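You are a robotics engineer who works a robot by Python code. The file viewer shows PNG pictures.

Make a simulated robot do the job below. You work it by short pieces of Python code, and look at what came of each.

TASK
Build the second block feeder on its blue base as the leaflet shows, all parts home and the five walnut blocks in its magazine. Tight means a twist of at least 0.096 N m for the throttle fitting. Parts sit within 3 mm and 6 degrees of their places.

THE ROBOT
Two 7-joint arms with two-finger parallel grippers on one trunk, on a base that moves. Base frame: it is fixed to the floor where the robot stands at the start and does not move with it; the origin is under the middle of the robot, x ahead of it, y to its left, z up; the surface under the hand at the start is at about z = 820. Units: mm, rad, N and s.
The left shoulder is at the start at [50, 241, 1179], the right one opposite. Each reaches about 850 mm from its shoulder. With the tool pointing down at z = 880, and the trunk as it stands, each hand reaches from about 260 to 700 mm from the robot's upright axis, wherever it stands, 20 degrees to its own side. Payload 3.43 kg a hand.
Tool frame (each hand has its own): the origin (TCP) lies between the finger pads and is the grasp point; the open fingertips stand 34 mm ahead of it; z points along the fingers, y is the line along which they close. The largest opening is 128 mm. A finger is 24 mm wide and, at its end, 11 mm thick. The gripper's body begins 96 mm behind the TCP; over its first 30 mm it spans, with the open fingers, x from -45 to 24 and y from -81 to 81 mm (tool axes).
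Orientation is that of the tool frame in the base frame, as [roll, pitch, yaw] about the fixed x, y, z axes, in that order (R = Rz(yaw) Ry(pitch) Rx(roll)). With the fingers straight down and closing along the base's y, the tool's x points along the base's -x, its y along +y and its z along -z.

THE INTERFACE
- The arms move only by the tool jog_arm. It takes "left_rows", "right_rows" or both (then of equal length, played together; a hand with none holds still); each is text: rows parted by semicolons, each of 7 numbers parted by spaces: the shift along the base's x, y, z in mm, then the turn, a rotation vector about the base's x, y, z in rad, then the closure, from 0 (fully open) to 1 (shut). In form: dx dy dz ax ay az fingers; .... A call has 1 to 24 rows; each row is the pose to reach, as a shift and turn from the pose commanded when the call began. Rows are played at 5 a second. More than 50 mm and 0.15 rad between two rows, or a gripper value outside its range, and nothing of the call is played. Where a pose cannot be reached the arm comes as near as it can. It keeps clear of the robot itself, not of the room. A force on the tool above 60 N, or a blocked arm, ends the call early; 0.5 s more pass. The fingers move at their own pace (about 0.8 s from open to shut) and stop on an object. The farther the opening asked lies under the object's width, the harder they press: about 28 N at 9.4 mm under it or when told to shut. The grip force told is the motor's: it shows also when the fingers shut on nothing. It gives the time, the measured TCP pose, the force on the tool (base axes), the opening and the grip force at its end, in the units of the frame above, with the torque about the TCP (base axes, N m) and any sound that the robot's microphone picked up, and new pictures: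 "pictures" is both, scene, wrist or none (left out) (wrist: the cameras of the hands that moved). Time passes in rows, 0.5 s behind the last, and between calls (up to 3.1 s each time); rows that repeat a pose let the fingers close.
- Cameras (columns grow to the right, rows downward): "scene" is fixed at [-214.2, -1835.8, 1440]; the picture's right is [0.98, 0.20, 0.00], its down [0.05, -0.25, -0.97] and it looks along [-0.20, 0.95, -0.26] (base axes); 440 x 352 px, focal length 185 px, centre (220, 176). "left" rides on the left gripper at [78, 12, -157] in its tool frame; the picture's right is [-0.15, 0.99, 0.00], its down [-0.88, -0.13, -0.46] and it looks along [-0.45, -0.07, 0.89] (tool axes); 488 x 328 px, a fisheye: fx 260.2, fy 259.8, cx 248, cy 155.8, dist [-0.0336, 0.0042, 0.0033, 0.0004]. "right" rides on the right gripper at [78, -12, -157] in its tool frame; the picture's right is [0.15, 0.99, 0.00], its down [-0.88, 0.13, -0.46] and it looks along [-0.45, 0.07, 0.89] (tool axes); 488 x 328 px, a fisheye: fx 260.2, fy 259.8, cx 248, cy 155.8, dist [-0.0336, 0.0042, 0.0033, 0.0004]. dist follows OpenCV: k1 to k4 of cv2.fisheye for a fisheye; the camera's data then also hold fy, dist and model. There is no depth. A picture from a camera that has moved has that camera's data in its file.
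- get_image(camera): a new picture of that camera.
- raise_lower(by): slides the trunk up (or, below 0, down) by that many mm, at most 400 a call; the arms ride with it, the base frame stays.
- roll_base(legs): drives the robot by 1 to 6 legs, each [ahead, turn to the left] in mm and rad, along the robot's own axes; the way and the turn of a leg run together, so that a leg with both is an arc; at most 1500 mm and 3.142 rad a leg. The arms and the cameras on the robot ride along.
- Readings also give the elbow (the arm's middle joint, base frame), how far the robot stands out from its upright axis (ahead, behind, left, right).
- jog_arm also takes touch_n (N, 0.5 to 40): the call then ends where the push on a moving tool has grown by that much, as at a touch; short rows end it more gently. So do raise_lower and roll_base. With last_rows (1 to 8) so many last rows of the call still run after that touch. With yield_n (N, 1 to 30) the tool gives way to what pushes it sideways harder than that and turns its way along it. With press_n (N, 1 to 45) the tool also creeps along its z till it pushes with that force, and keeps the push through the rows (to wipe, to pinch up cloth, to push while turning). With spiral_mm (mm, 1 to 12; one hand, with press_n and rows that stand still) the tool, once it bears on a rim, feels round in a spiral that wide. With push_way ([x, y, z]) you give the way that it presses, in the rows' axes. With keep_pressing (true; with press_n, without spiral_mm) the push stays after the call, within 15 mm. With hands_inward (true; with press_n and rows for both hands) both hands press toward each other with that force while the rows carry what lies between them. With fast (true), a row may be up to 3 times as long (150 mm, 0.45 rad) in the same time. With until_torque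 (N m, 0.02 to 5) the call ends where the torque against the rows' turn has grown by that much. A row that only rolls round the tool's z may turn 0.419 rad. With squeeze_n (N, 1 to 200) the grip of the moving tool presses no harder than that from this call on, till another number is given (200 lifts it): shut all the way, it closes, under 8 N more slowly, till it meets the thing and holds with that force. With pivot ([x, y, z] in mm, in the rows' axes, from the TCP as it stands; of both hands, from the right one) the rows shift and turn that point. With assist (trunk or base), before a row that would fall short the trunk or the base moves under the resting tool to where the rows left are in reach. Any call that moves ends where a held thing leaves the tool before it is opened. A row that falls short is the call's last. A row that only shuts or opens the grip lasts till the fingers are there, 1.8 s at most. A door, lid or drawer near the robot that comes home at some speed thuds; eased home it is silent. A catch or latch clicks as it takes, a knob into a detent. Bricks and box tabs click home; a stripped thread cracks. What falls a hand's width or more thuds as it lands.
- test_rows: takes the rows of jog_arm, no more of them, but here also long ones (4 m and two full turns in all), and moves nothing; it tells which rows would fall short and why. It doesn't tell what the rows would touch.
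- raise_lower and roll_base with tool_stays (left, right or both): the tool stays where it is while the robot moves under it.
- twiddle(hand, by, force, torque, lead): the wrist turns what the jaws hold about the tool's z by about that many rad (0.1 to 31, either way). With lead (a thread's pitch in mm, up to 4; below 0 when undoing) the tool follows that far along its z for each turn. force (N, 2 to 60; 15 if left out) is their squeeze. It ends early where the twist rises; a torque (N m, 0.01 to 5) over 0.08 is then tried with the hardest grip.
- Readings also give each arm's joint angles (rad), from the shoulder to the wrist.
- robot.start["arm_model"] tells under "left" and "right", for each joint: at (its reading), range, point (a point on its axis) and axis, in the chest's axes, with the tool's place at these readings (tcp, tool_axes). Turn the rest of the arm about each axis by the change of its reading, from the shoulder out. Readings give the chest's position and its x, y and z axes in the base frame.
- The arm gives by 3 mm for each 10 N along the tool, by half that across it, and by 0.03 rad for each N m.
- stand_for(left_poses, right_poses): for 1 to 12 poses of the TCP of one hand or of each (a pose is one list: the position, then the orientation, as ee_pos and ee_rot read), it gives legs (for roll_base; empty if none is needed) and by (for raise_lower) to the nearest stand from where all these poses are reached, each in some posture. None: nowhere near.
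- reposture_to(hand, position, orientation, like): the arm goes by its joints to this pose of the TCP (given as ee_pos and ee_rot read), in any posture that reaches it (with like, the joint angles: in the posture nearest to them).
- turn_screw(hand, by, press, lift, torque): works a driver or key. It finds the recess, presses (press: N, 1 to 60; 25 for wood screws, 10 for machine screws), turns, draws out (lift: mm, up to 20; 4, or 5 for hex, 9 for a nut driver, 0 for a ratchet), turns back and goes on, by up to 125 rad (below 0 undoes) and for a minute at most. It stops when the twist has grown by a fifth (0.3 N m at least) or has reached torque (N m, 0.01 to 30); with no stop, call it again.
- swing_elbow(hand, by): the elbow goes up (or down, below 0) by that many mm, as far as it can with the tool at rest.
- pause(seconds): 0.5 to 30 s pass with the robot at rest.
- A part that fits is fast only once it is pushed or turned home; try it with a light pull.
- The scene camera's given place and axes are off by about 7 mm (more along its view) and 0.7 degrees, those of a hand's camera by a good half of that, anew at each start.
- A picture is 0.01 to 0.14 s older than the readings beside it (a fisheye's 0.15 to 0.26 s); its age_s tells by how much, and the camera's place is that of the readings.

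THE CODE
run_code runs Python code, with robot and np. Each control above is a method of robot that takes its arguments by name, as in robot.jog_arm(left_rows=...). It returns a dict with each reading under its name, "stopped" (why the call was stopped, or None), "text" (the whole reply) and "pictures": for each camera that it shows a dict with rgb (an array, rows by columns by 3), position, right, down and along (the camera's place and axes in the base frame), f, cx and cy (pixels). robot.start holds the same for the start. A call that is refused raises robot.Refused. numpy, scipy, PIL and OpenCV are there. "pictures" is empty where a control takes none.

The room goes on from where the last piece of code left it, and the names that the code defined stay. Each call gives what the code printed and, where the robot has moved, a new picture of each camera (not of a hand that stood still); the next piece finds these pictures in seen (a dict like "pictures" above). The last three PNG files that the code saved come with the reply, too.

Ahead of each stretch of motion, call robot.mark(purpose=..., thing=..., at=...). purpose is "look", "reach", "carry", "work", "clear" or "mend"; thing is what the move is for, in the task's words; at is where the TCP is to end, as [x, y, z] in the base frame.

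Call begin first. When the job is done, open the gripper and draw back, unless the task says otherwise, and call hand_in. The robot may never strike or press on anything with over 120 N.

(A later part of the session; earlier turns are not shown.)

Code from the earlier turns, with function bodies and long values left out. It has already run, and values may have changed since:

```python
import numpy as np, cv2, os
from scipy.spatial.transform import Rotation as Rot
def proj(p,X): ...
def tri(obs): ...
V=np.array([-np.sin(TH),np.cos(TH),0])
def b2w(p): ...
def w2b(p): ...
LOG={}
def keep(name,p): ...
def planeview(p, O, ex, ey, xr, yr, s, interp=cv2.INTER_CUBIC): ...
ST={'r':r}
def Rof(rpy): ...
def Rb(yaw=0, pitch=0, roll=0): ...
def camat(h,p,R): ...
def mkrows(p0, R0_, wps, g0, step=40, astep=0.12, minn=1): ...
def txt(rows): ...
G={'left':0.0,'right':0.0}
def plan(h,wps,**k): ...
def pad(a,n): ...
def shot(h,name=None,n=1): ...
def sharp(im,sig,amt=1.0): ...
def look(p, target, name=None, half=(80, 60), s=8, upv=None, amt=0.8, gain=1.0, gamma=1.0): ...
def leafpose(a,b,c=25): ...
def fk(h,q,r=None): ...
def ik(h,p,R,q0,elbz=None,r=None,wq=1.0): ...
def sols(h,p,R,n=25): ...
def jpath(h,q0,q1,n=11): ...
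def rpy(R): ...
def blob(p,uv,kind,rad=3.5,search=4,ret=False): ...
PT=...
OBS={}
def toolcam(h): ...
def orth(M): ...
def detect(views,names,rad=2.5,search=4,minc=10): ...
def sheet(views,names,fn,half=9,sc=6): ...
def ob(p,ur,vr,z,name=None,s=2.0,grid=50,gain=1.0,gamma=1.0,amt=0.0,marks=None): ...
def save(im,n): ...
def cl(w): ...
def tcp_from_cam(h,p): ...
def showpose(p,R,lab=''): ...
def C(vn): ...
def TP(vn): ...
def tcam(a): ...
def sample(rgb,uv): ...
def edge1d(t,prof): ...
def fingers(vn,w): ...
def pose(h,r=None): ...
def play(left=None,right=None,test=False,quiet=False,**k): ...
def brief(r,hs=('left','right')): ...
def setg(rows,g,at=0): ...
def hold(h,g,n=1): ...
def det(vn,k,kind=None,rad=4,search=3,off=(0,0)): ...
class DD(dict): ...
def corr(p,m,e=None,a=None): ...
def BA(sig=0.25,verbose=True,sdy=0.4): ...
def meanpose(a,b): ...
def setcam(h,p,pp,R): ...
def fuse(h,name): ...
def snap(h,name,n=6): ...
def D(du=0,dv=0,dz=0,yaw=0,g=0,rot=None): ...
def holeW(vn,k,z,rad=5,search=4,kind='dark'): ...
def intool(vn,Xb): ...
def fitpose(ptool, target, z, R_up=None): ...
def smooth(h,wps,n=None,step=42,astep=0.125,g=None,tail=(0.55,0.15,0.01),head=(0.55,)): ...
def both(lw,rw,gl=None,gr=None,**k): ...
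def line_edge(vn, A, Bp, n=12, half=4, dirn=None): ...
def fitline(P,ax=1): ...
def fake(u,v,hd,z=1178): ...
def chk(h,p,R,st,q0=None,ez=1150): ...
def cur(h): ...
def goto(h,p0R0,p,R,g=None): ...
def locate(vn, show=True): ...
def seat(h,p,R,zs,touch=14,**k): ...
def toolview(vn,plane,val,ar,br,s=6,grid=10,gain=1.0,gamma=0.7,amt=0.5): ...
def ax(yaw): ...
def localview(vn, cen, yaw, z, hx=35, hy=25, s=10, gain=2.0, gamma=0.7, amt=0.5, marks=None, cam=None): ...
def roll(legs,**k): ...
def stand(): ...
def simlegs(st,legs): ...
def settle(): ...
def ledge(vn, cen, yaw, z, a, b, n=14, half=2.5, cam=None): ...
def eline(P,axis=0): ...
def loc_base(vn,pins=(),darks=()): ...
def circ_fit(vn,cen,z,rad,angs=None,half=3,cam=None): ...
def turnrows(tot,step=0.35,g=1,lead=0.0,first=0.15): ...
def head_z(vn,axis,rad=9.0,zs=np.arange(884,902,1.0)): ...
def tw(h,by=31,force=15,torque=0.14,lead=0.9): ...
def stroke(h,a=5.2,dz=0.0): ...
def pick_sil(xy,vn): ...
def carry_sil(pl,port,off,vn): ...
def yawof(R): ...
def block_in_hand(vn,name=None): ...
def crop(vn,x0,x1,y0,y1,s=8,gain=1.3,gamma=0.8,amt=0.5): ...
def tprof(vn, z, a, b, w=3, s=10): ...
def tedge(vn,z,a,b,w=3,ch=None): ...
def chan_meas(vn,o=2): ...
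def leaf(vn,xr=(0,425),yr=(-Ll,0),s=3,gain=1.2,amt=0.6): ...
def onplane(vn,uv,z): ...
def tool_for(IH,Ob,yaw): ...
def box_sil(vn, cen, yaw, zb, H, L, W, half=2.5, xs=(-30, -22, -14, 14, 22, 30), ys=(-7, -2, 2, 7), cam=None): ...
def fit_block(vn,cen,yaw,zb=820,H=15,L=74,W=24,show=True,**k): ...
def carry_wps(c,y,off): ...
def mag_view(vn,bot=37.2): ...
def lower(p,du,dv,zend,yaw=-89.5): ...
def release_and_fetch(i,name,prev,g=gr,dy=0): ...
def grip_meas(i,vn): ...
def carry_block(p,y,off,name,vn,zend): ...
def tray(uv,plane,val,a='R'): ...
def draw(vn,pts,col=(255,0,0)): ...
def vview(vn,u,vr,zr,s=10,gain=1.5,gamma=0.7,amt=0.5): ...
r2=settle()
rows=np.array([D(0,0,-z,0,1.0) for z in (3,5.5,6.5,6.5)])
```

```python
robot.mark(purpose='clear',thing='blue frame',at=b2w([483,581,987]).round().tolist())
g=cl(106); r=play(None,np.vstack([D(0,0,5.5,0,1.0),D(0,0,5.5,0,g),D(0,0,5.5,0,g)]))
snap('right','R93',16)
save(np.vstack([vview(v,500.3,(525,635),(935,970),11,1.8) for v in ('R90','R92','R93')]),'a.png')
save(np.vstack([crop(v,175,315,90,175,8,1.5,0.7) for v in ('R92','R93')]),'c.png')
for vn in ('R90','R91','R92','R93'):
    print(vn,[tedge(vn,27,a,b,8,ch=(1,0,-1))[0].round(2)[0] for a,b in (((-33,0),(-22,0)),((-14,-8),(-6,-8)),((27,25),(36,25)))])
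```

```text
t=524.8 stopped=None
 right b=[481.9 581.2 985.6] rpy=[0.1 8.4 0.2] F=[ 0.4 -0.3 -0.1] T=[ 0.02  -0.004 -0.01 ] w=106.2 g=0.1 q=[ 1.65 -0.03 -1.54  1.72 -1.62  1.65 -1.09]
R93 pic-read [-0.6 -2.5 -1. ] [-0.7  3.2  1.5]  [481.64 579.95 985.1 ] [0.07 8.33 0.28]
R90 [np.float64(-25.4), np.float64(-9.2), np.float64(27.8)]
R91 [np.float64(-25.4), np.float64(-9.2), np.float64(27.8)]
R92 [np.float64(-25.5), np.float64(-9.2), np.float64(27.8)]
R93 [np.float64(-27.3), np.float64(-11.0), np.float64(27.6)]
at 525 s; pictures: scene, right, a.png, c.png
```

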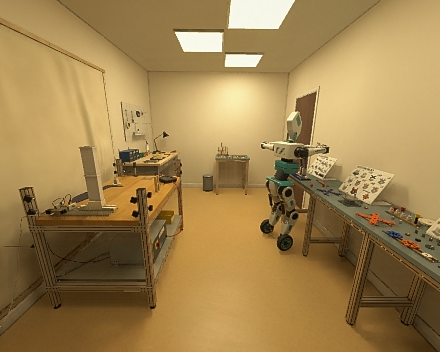

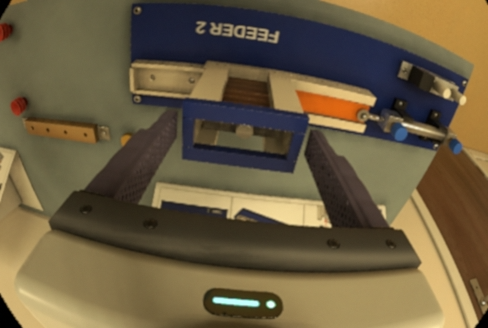

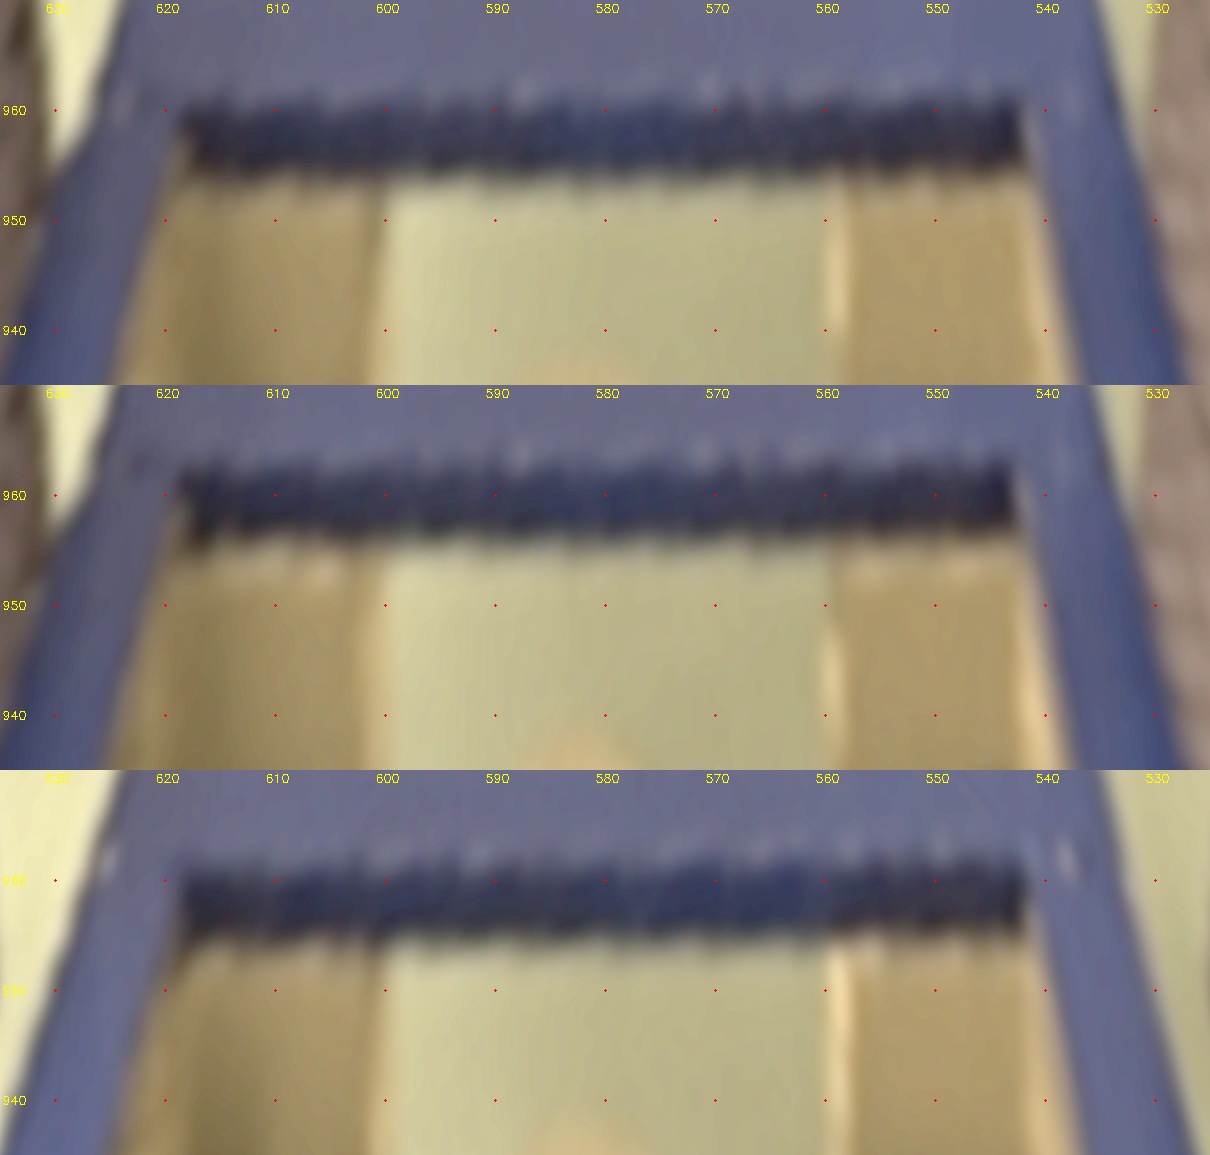

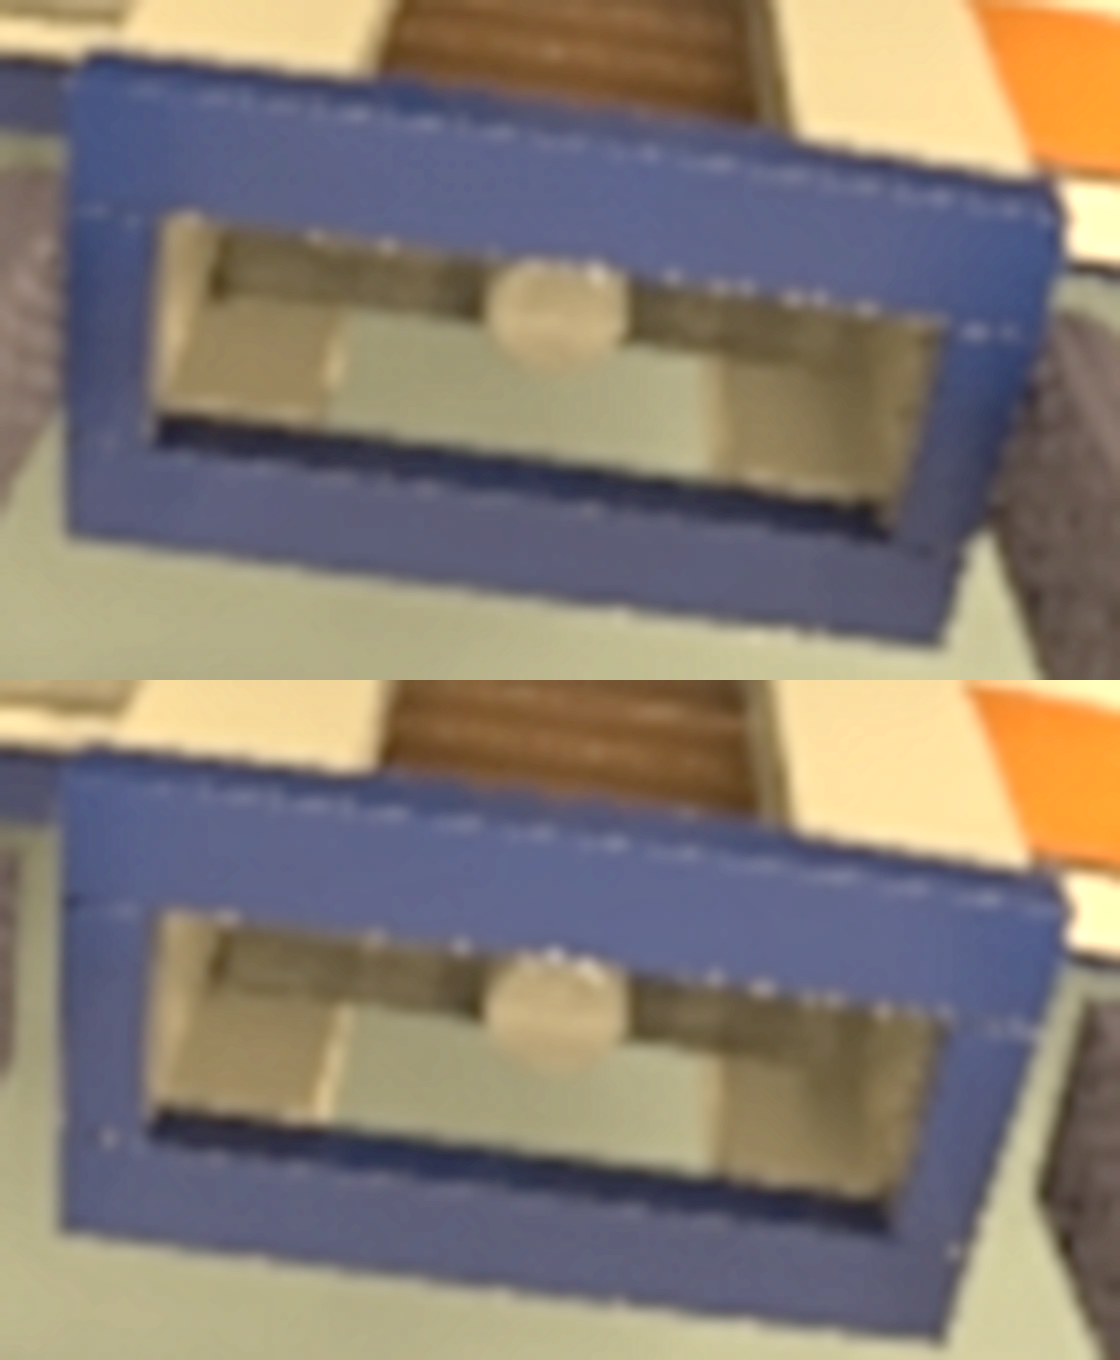

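```python
robot.mark(purpose='work',thing='press the blue frame home',at=b2w([487.5,580.6,994]).round().tolist())
P0=pose('right'); g2=cl(74)
rows=np.array([goto('right',P0,(482.5,580.4,1000),Rb(0.4,7),g),goto('right',P0,(485,580.4,1003),Rb(0.4,3.5),g),goto('right',P0,(487.3,580.4,1002),Rb(0.4,0),g2),goto('right',P0,(487.3,580.4,1001),Rb(0.4,0),g2),goto('right',P0,(487.3,580.4,1000),Rb(0.4,0),g2)])
r=play(None,rows)
if abs(r['right_width']-74)>1.5: r=settle(); brief(r,['right'])
assert abs(r['right_width']-74)<1.5
rows=np.array([D(0,0,-z,0,g2) for z in (4,8,12,15,18,20,22,24,25.5)])
r=play(None,rows,touch_n=42)
snap('right','R94',16)
save(np.vstack([vview(v,500.3,(525,635),(935,970),11,1.8) for v in ('R93','R94')]),'a.png')
save(crop('R94',150,340,60,190,7,1.5,0.7),'c.png')
```

```text
t=526.1 stopped=None
 right b=[ 488.   581.  1001.3] rpy=[0.3 0.1 0.3] F=[ 0.4 -0.3  0.2] T=[-0.023  0.035  0.01 ] w=74.0 g=0.1 q=[ 1.62  0.02 -1.48  1.64 -1.52  1.66 -1.2 ]
Traceback (most recent call last):
  File "code170", line 9, in <module>
    r=play(None,rows,touch_n=42)
  File "code27", line 15, in play
    r=robot.jog_arm(**a,**k); ST['r']=r; CUR.clear()
Refused: 42 is not a number from 0.5 to 40
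at 526 s; pictures: scene, right
```

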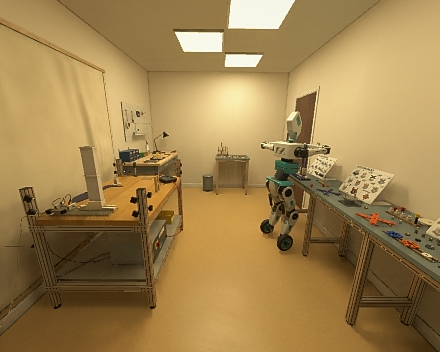

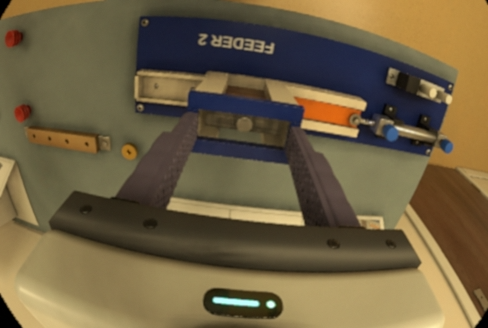

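```python
snap('right','R94a',12)
rows=np.array([D(0,0,-z,0,g2) for z in (4,8,12,15,18,20,22,24,25.5)])
r=play(None,rows,touch_n=40)
snap('right','R94',16)
save(np.vstack([vview(v,500.3,(525,635),(935,970),11,1.8) for v in ('R93','R94a','R94')]),'a.png')
save(crop('R94',150,340,60,190,7,1.5,0.7),'c.png')
```

```text
R94a pic-read [-0.9 -0.1 -0.7] [-3.   0.9  0.6]  [ 487.57  581.   1000.96] [0.18 0.03 0.31]
t=528.5 stopped=stopped in row 9 (right hand): the force on the tool changed by as much as was asked; the commanded pose now lies on the row's line, as far along as the tool got
 right b=[488.3 581.4 996.5] rpy=[-0.   0.1  0.3] F=[2.1 0.2 2.9] T=[ 0.072 -0.097 -0.01 ] w=74.0 g=0.0 q=[ 1.62  0.01 -1.48  1.63 -1.52  1.66 -1.21]
  > stopped in row 9 (right hand): the force on the tool changed by as much as was asked; the commanded pose now lies on the row's line, as far along as the tool got
R94 pic-read [-0.1 -0.9 -1.9] [-0.4  1.5  0.4]  [488.24 580.95 995.57] [-0.04  0.07  0.36]
at 529 s; pictures: scene, right, a.png, c.png
```

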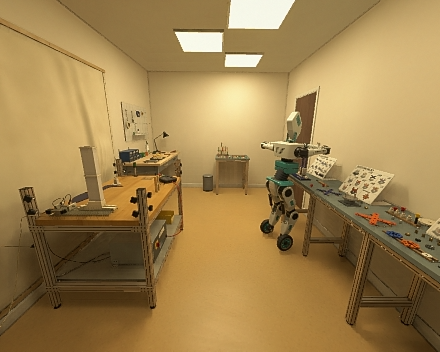

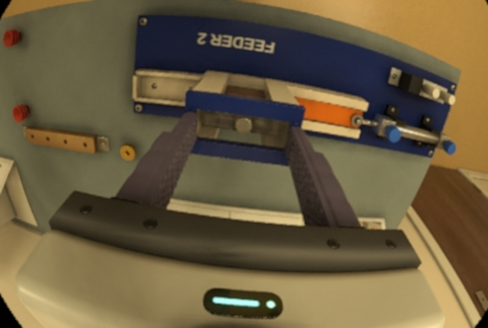

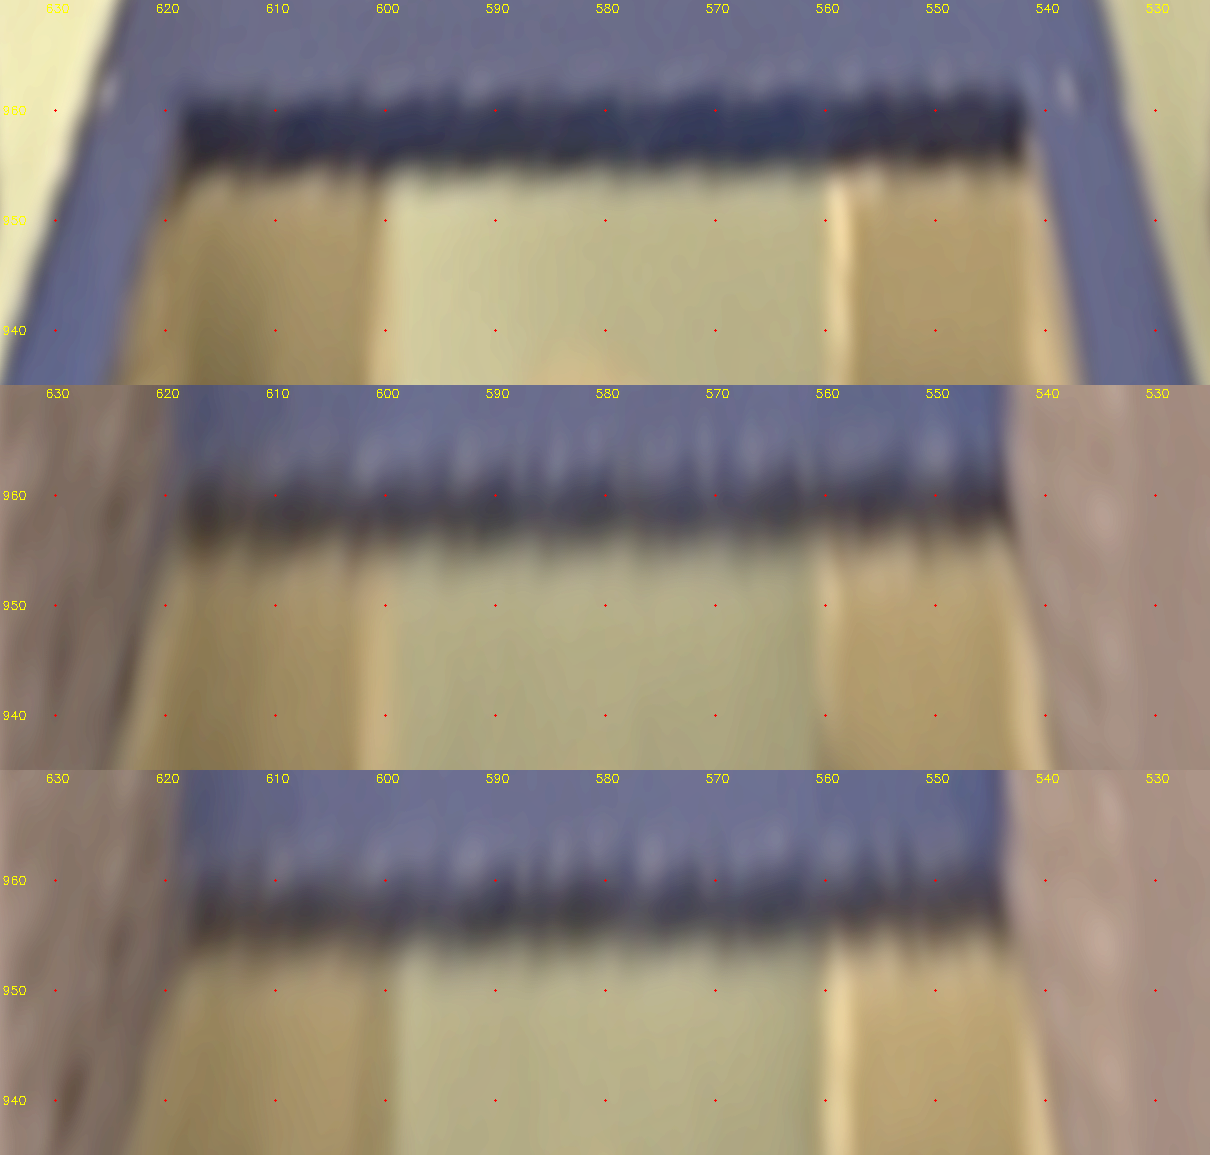

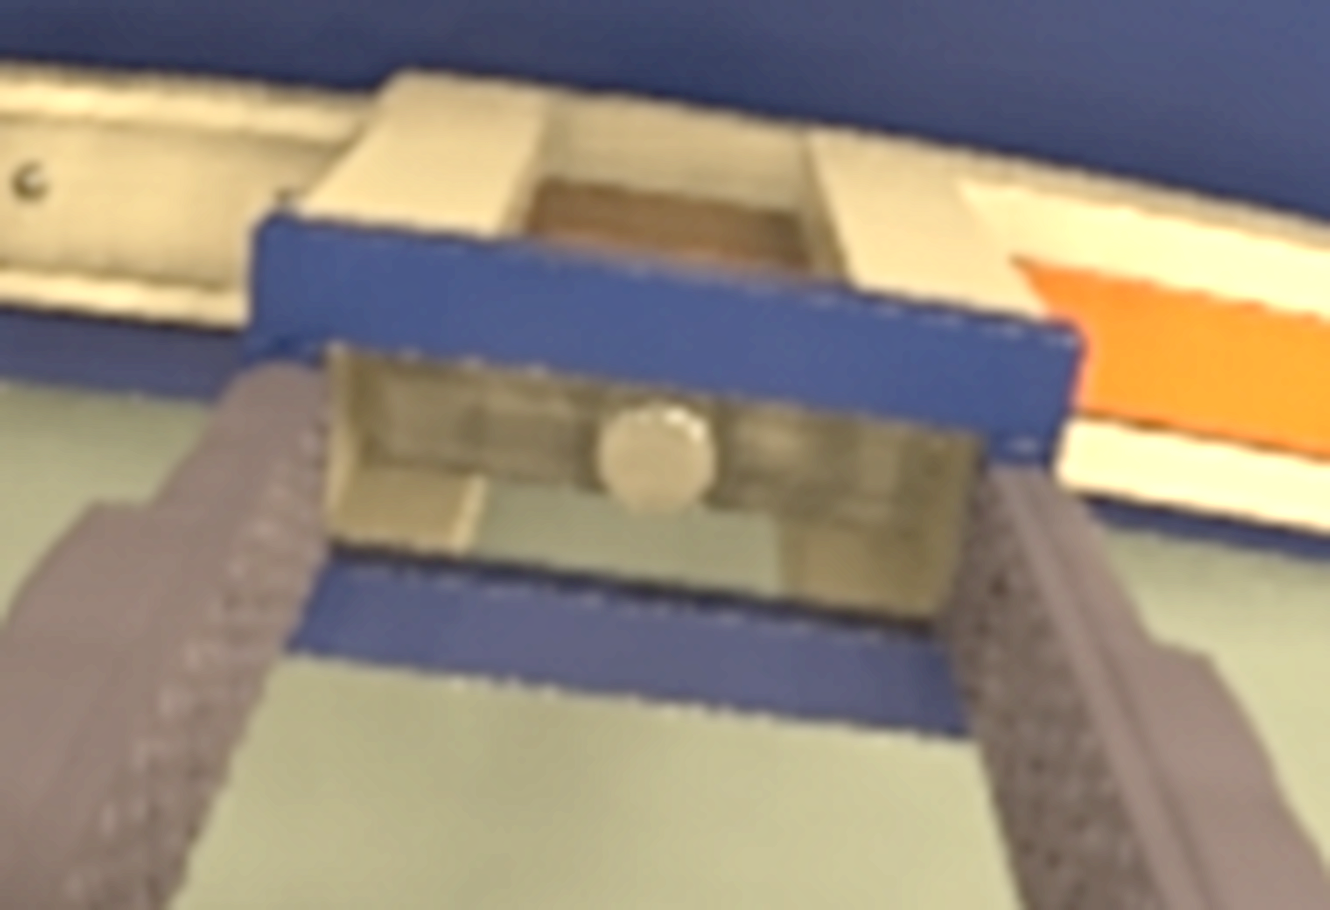

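```python
def frame_z(vn,z0=959.5,L=95.2):
    o=w2b(C(vn)['position']); res=[]
    for u0,u1 in ((464,470),(505,511)):
        a=np.nanmedian(line_edge(vn,(u0,533.2,z0),(u1,533.2,z0),4,2.5)[:,1]); b=np.nanmedian(line_edge(vn,(u0,628.3,z0),(u1,628.3,z0),4,2.5)[:,1])
        res.append((round(a,2),round(b,2),round(b-a,2),round(o[2]-(o[2]-z0)*L/(b-a+0.3),1)))
    print(vn,'cam',o.round(1),res)
for vn in ('R90','R92','R93','R94a','R94'): frame_z(vn)
for vn in ('R93','R94a','R94'):
    for k in ('S3','S4','S2'): det(vn,k,'bright',rad=4,search=4)
    det(vn,'Y2','dark',rad=4,search=3)
    print({k:(OBS[(vn,k)]-proj(C(vn),b2w(PT[k]))[0]).round(1) for k in ('S3','S4','S2','Y2') if (vn,k) in OBS})
save(ob('R94',(450,525),(520,640),959.5,None,10,10,1.8,0.7,0.4),'a.png')
```

```text
R90 cam [ 380.7  572.4 1134.1] [(np.float64(532.46), np.float64(627.87), np.float64(95.41), np.float64(960.4)), (np.float64(532.48), np.float64(627.8), np.float64(95.31), np.float64(960.3))]
R92 cam [ 381.2  572.9 1134.4] [(np.float64(532.71), np.float64(628.38), np.float64(95.68), np.float64(960.9)), (np.float64(532.8), np.float64(628.41), np.float64(95.61), np.float64(960.8))]
R93 cam [ 379.9  572.4 1132.6] [(np.float64(532.13), np.float64(627.75), np.float64(95.62), np.float64(960.8)), (np.float64(532.23), np.float64(627.93), np.float64(95.7), np.float64(960.9))]
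R94a cam [ 408.2  573.2 1161.6] [(np.float64(532.91), np.float64(628.45), np.float64(95.55), np.float64(960.9)), (np.float64(533.19), np.float64(626.96), np.float64(93.77), np.float64(957.1))]
R94 cam [ 408.7  573.7 1156.1] [(np.float64(531.93), np.float64(627.54), np.float64(95.61), np.float64(960.9)), (np.float64(532.43), np.float64(627.3), np.float64(94.87), np.float64(959.4))]
{'S3': array([-0.5, -1.1]), 'S4': array([ 0.1, -1.3]), 'S2': array([3. , 0.4]), 'Y2': array([-0.7, -0.7])}
{'S3': array([ 0.4, -1.3]), 'S4': array([ 0.9, -0.7]), 'S2': array([4. , 0.5]), 'Y2': array([-0.3, -0. ])}
{'S3': array([-0.5, -1.2]), 'S4': array([ 0.4, -1.4]), 'S2': array([ 1.6, -0.7]), 'Y2': array([-1.7, -0.2])}
at 529 s; pictures: a.png
```

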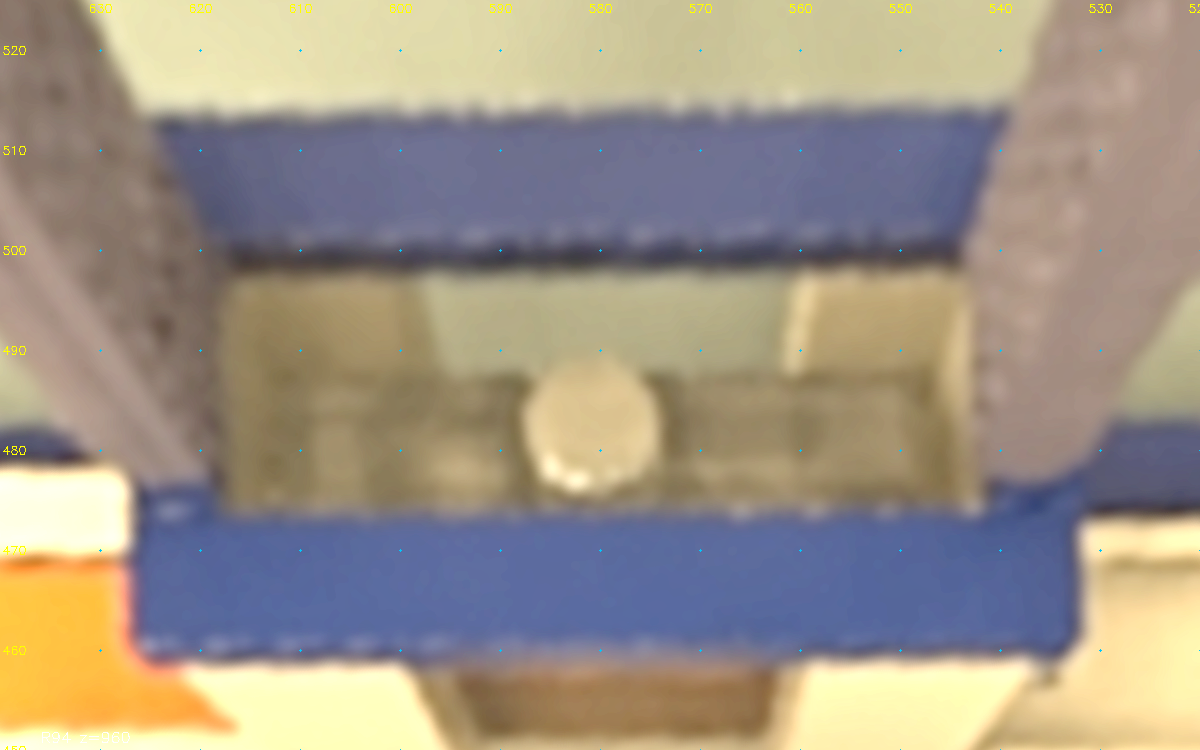

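```python
def lookpose(yaw,pitch,dist,tgt=(488,545,954),cz=957):
    R=Rb(yaw,pitch); cam=np.array(tgt,float)-dist*ax(yaw); cam[2]=cz
    return cam-w2b(R@np.array([78,-12,-157.])),R
for yaw in (60,70,80):
    pL,RL=lookpose(yaw,62,275)
    rows=smooth('right',[((488,578,1018),Rb(1,1),None),((480,500,1015),Rb(yaw*0.5,28),None),(pL,RL,None)],g=cl(100))
    print(yaw,pL.round(),len(rows),robot.test_rows(right_rows=txt(rows))['text'])
    print(w2b(pose('right')[0]+rows[:,:3]).round().tolist())
```

```text
60 [428. 465. 952.] 15 right hand would fall short: row 9, 10, 11, 12, 13, 14, 15 (row 9: joint 4 at its end (1 is at the shoulder); short by 14.0 mm and 0.122 rad; the last pose is in reach with the trunk moved by -350.0 mm; with assist the robot looks for a place from which the rows are in reach)
[[488.0, 576.0, 1016.0], [486.0, 562.0, 1017.0], [485.0, 548.0, 1017.0], [483.0, 534.0, 1016.0], [482.0, 520.0, 1016.0], [481.0, 505.0, 1015.0], [475.0, 497.0, 1009.0], [467.0, 491.0, 999.0], [458.0, 485.0, 989.0], [450.0, 480.0, 979.0], [442.0, 474.0, 969.0], [434.0, 469.0, 959.0], [429.0, 466.0, 954.0], [428.0, 465.0, 952.0], [428.0, 465.0, 952.0]]
70 [443. 455. 952.] 16 right hand would fall short: row 9, 10, 11, 12, 13, 14, 15, 16 (row 9: joint 4 at its end (1 is at the shoulder); short by 8.0 mm and 0.07 rad; the last pose is in reach with the trunk moved by -350.0 mm; with assist the robot looks for a place from which the rows are in reach)
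[[488.0, 576.0, 1016.0], [486.0, 563.0, 1017.0], [485.0, 550.0, 1017.0], [484.0, 538.0, 1016.0], [483.0, 525.0, 1016.0], [481.0, 512.0, 1015.0], [479.0, 500.0, 1014.0], [474.0, 493.0, 1005.0], [468.0, 486.0, 996.0], [463.0, 480.0, 986.0], [457.0, 473.0, 977.0], [452.0, 467.0, 968.0], [447.0, 460.0, 959.0], [443.0, 456.0, 954.0], [443.0, 455.0, 952.0], [443.0, 455.0, 952.0]]
80 [459. 449. 952.] 17 right hand would fall short: row 10, 11, 12, 13, 14, 15, 16, 17 (row 10: joint 4 at its end (1 is at the shoulder); short by 14.0 mm and 0.14 rad; the last pose is in reach with the trunk moved by -300.0 mm; with assist the robot looks for a place from which the rows are in reach)
[[488.0, 576.0, 1016.0], [487.0, 564.0, 1017.0], [485.0, 553.0, 1017.0], [484.0, 541.0, 1017.0], [483.0, 529.0, 1016.0], [482.0, 517.0, 1016.0], [481.0, 505.0, 1015.0], [478.0, 496.0, 1010.0], [475.0, 489.0, 1001.0], [473.0, 482.0, 993.0], [470.0, 475.0, 984.0], [467.0, 468.0, 976.0], [464.0, 461.0, 967.0], [461.0, 454.0, 958.0], [459.0, 450.0, 954.0], [459.0, 449.0, 952.0], [459.0, 449.0, 952.0]]
at 529 s; pictures: scene
```

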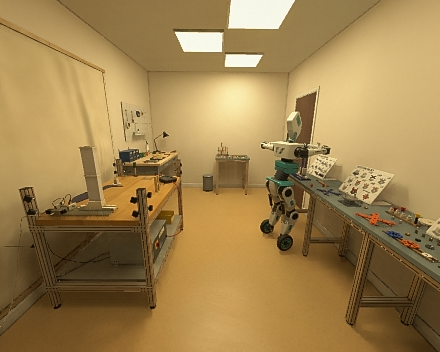

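```python
tc=tcam('R'); q0=np.array(ST['r']['right_joint angles']); R0_=pose('right')[1]; p0_=w2b(pose('right')[0])
sh=np.array([294,183,1179.])
am=robot.start['arm_model']['right']; print({k:(v if k!='joints' else None) for k,v in am.items()} if isinstance(am,dict) else am)
```

```text
{'at': [1.81933, 0.0925, -1.4029, 1.61827, -1.31092, 1.74428, -1.57237], 'range': [[-1.15192, 2.96706], [-0.40143, 2.56563], [-2.56563, 2.56563], [0.03491, 2.51327], [-2.86234, 2.86234], [-2.00713, 2.00713], [-3.00197, 3.00197]], 'point': [[50.0, -176.8, 0.0], [50.0, -241.2, 0.0], [139.8, -249.7, 22.8], [350.1, -250.1, 79.6], [369.6, -156.5, 101.3], [369.8, 44.5, 136.5], [369.8, 44.5, 81.5]], 'axis': [[0.0, -1.0, 0.0], [0.246, 0.0, -0.9693], [0.9651, -0.0923, 0.245], [-0.2575, -0.1664, 0.9518], [0.0012, 0.985, 0.1726], [-1.0, 0.0013, -0.0003], [0.0003, 0.0, -1.0]], 'slides': [False, False, False, False, False, False, False], 'tcp': [369.9, 44.5, -99.5], 'tool_axes': [[-1.0, -0.0002, -0.0003], [-0.0002, 1.0, 0.0], [0.0003, 0.0, -1.0]]}
at 529 s; pictures: none, as the robot has not moved
```

```python
cands=[]; rr=ST['r']
tgt=np.array([488,560,953.])
def visible(uv): 
    x,y=uv
    if not(12<x<476 and 8<y): return False
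    lim=np.interp(x,[12,45,75,400,425,476],[250,215,185,222,255,300])
    if y>lim: return False
    if y>108 and (95<x<190 or 295<x<375): return False
    return True
for az in range(-130,-19,10):
  for dist in (230,270,310):
    cam=tgt+dist*ax(az); cam[2]=959
    if np.linalg.norm(cam[:2]-[171,396])<250 or cam[0]>650: continue
    for yaw in range(-20,131,15):
      for pitch in (30,40,50,60):
        for roll in (-30,0,30):
            R=Rb(yaw,pitch,roll); p=cam-w2b(R@np.array([78,-12,-157.]))
            X=R.T@b2w(tgt-p); 
            if (X-tc['position'])@tc['along']<50: continue
            if not visible(proj(tc,X)[0]): continue
            tips=[p+w2b(R@np.array([x,y,z])) for x in (-12,12) for y in (-62,62) for z in (34,-40)]+[p+w2b(R@np.array([x,y,-100])) for x in (-45,24) for y in (-70,70)]
            tips=np.array(tips)
            if tips[:,2].min()<885 or tips[:,0].max()>690: continue
            dm=np.linalg.norm(np.maximum(np.abs(tips[:,:2]-[488,581])-[27,48],0),axis=1).min()
            if dm<40: continue
            wr=p-236*w2b(R[:,2])
            if np.linalg.norm(wr-sh)<225: continue
            ang=Rot.from_matrix(R@R0_.T).magnitude()
            cands.append((ang/0.125+np.linalg.norm(p-p0_)/150+dist/40,az,dist,yaw,pitch,roll,p.round(),round(dm)))
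cands.sort(key=lambda c:c[0]); print(len(cands)); n=0
for c in cands[:120]:
    q,e,a,el=ik('right',b2w(c[6]),Rb(*c[3:6]),q0,elbz=1150,r=rr,wq=0.03)
    if e<1 and a<0.01:
        print(np.round(c[0],1),c[1:],q.round(2),el.round()); n+=1
        if n>14: break
```

```text
82
14.9 (-100, 230, 25, 50, 0, array([597., 416., 918.]), 74) [ 1.55  0.63 -2.1   2.45 -2.86  1.52 -1.2 ] [ 588.  103. 1173.]
16.7 (-90, 270, 10, 50, 30, array([620., 404., 935.]), 104) [ 0.56  1.08 -1.03  2.45 -2.86  0.94 -1.81] [ 461.  -39. 1058.]
17.1 (-80, 230, 55, 50, 0, array([616., 480., 918.]), 52) [ 1.43  0.83 -1.88  2.27 -2.78  0.87 -1.86] [ 564.   47. 1150.]
17.3 (-100, 230, 55, 60, -30, array([597., 427., 956.]), 61) [ 1.83  0.23 -2.41  2.47 -2.86  1.75 -0.95] [ 590.  222. 1251.]
17.4 (-90, 270, 25, 50, 30, array([586., 434., 935.]), 51) [ 1.17  1.14 -1.69  2.43 -2.86  0.67 -1.7 ] [ 502.  -33. 1129.]
17.5 (-70, 230, 40, 50, 30, array([624., 508., 935.]), 56) [ 1.41  0.9  -1.81  2.08 -2.33  0.38 -2.17] [ 555.   29. 1150.]
18.0 (-90, 310, 10, 50, 30, array([620., 364., 935.]), 132) [ 0.43  1.26 -0.92  2.48 -2.86  0.79 -1.79] [ 433.  -74. 1093.]
18.1 (-90, 270, 55, 50, 0, array([576., 436., 918.]), 44) [ 1.25  1.01 -1.78  2.46 -2.86  0.94 -1.94] [ 530.   -2. 1127.]
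18.5 (-90, 270, 25, 60, 30, array([588., 435., 962.]), 52) [ 0.42  1.08 -0.92  2.48 -2.86  0.72 -2.09] [ 444.  -45. 1048.]
18.6 (-70, 230, 70, 50, 0, array([614., 508., 918.]), 41) [ 1.42  0.83 -1.83  2.14 -2.51  0.6  -2.28] [ 565.   49. 1150.]
18.6 (-90, 310, 25, 50, 30, array([586., 394., 935.]), 86) [ 1.22  1.31 -1.76  2.46 -2.86  0.54 -1.74] [ 468.  -67. 1150.]
19.2 (-70, 230, 70, 60, 0, array([615., 512., 948.]), 42) [ 1.41  0.89 -1.85  2.19 -2.83  0.49 -2.03] [ 556.   31. 1150.]
19.8 (-80, 310, 40, 50, 30, array([599., 419., 935.]), 71) [ 1.27  1.24 -1.71  2.26 -2.06  0.33 -2.59] [ 486.  -53. 1150.]
20.8 (-80, 310, 40, 60, 30, array([601., 420., 962.]), 71) [ 1.22  1.29 -1.69  2.31 -2.44  0.21 -2.34] [ 472.  -64. 1150.]
21.0 (-90, 310, 55, 50, 30, array([501., 424., 935.]), 65) [ 1.26  1.27 -1.77  2.41 -1.83  0.34 -2.96] [ 478.  -59. 1150.]
at 529 s; pictures: none, as the robot has not moved
```

```python
rows=smooth('right',[((486,580,1025),Rb(0.4,1),None),((415,570,1085),Rb(5,14),None)],g=0.0)
rows[0,6]=G['right']
t=robot.test_rows(right_rows=txt(rows))['text']; print(len(rows),t); assert 'every row' in t
robot.mark(purpose='clear',thing='finished block feeder',at=b2w([415,570,1085]).round().tolist())
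r=play(hold('left',0.0,len(rows)),rows); settle(); snap('right','R95',16); snap('left','L95',12)
im=cv2.resize(LOG['R95']['rgb'],None,fx=2.8,fy=2.8,interpolation=cv2.INTER_LANCZOS4); save(sharp(im,2.5,0.5)[::-1,::-1].copy(),'a.png')
save(ob('R95',(380,560),(410,930),850,None,2.6,50,1.3,0.8,0.5),'b.png')
save(vview('R95',463.0,(515,645),(830,975),7,1.4),'c.png')
```

```text
6 every row is in reach
t=530.1 stopped=None
 left b=[ 335.9  877.2 1010. ] rpy=[-0.2 -0.2 90. ] F=[-0.6  0.   0.3] T=[ 0.01  -0.002 -0.05 ] w=128.2 g=0.1 q=[ 1.46  1.62 -1.26  2.2  -1.44  1.73 -1.3 ]
 right b=[ 413.3  569.6 1083.8] rpy=[ 0.3 13.8  4.9] F=[-0.4  0.1  0.7] T=[-0.002  0.041 -0.04 ] w=127.9 g=0.1 q=[ 1.97 -0.11 -1.44  1.83 -1.37  1.69 -0.96]
R95 pic-read [ 0.7 -2.1 -1.2] [-3.   3.4  0.9]  [ 413.78  568.66 1083.2 ] [ 0.24 13.82  4.98]
L95 pic-read [ 1.4 -1.3  0.9] [-1.3  1.2  0.5]  [ 336.59  876.55 1010.36] [-0.17 -0.27 89.98]
at 531 s; pictures: scene, right, left, a.png, b.png, c.png
```

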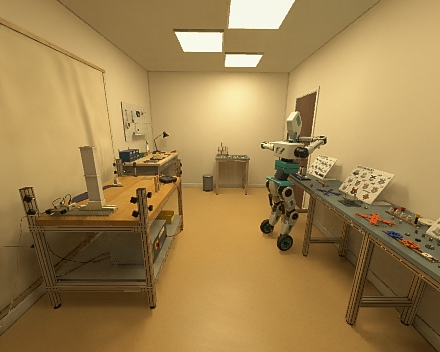

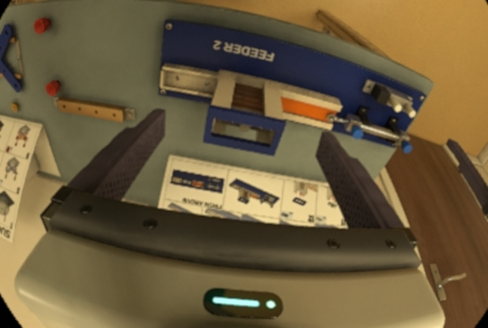

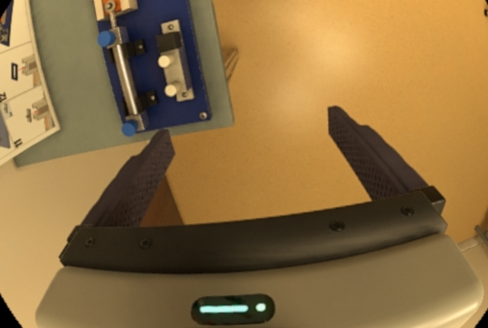

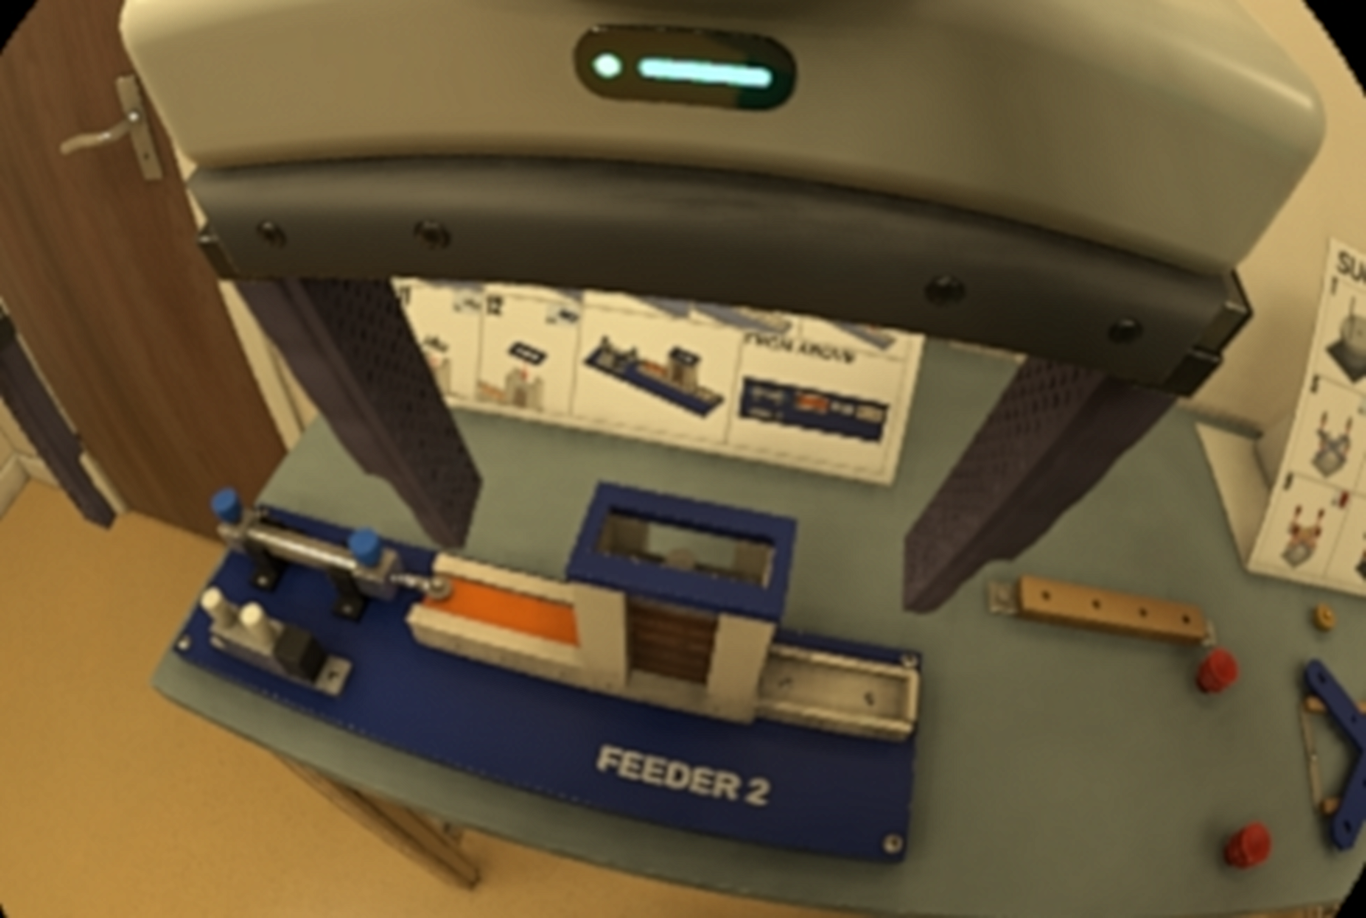

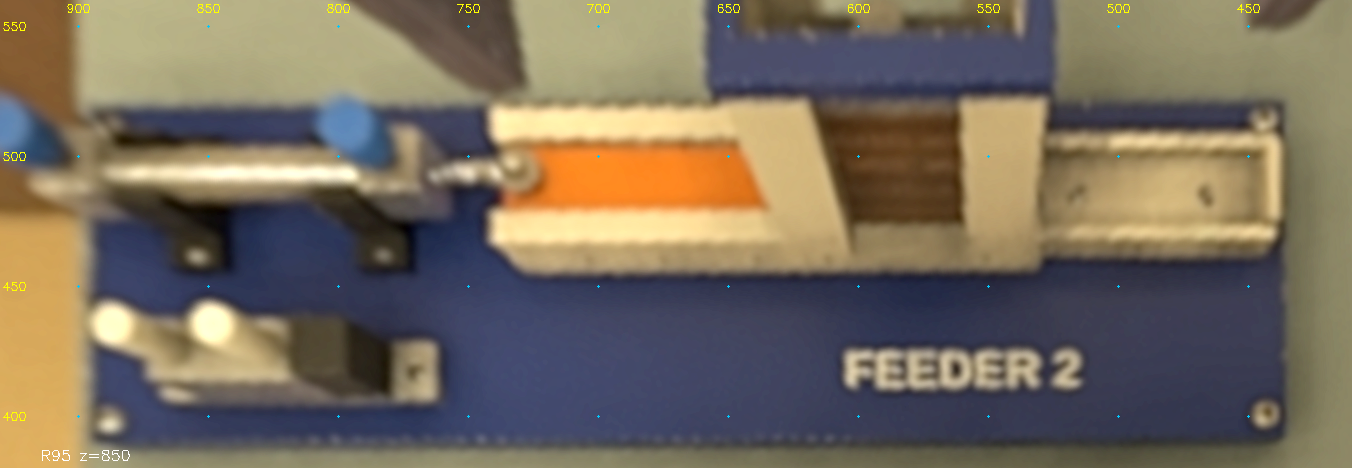

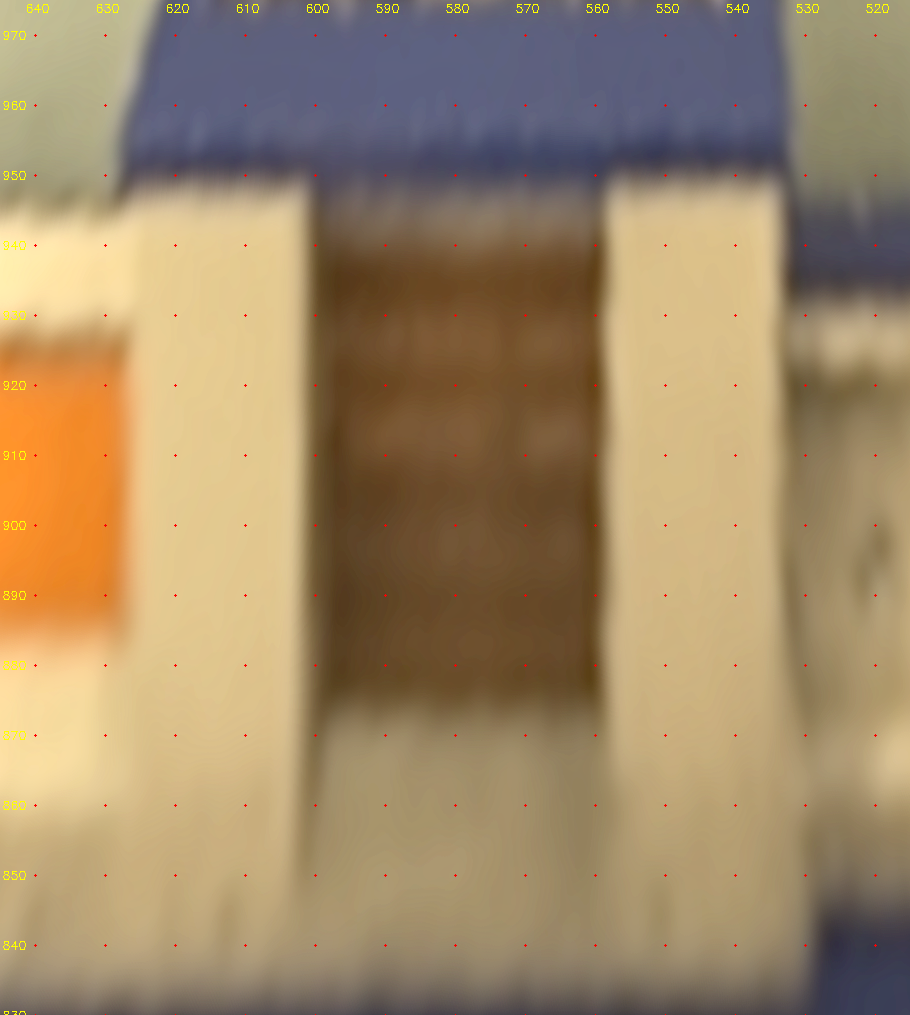

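Request:
hand_in()

```text
Handed in.
```

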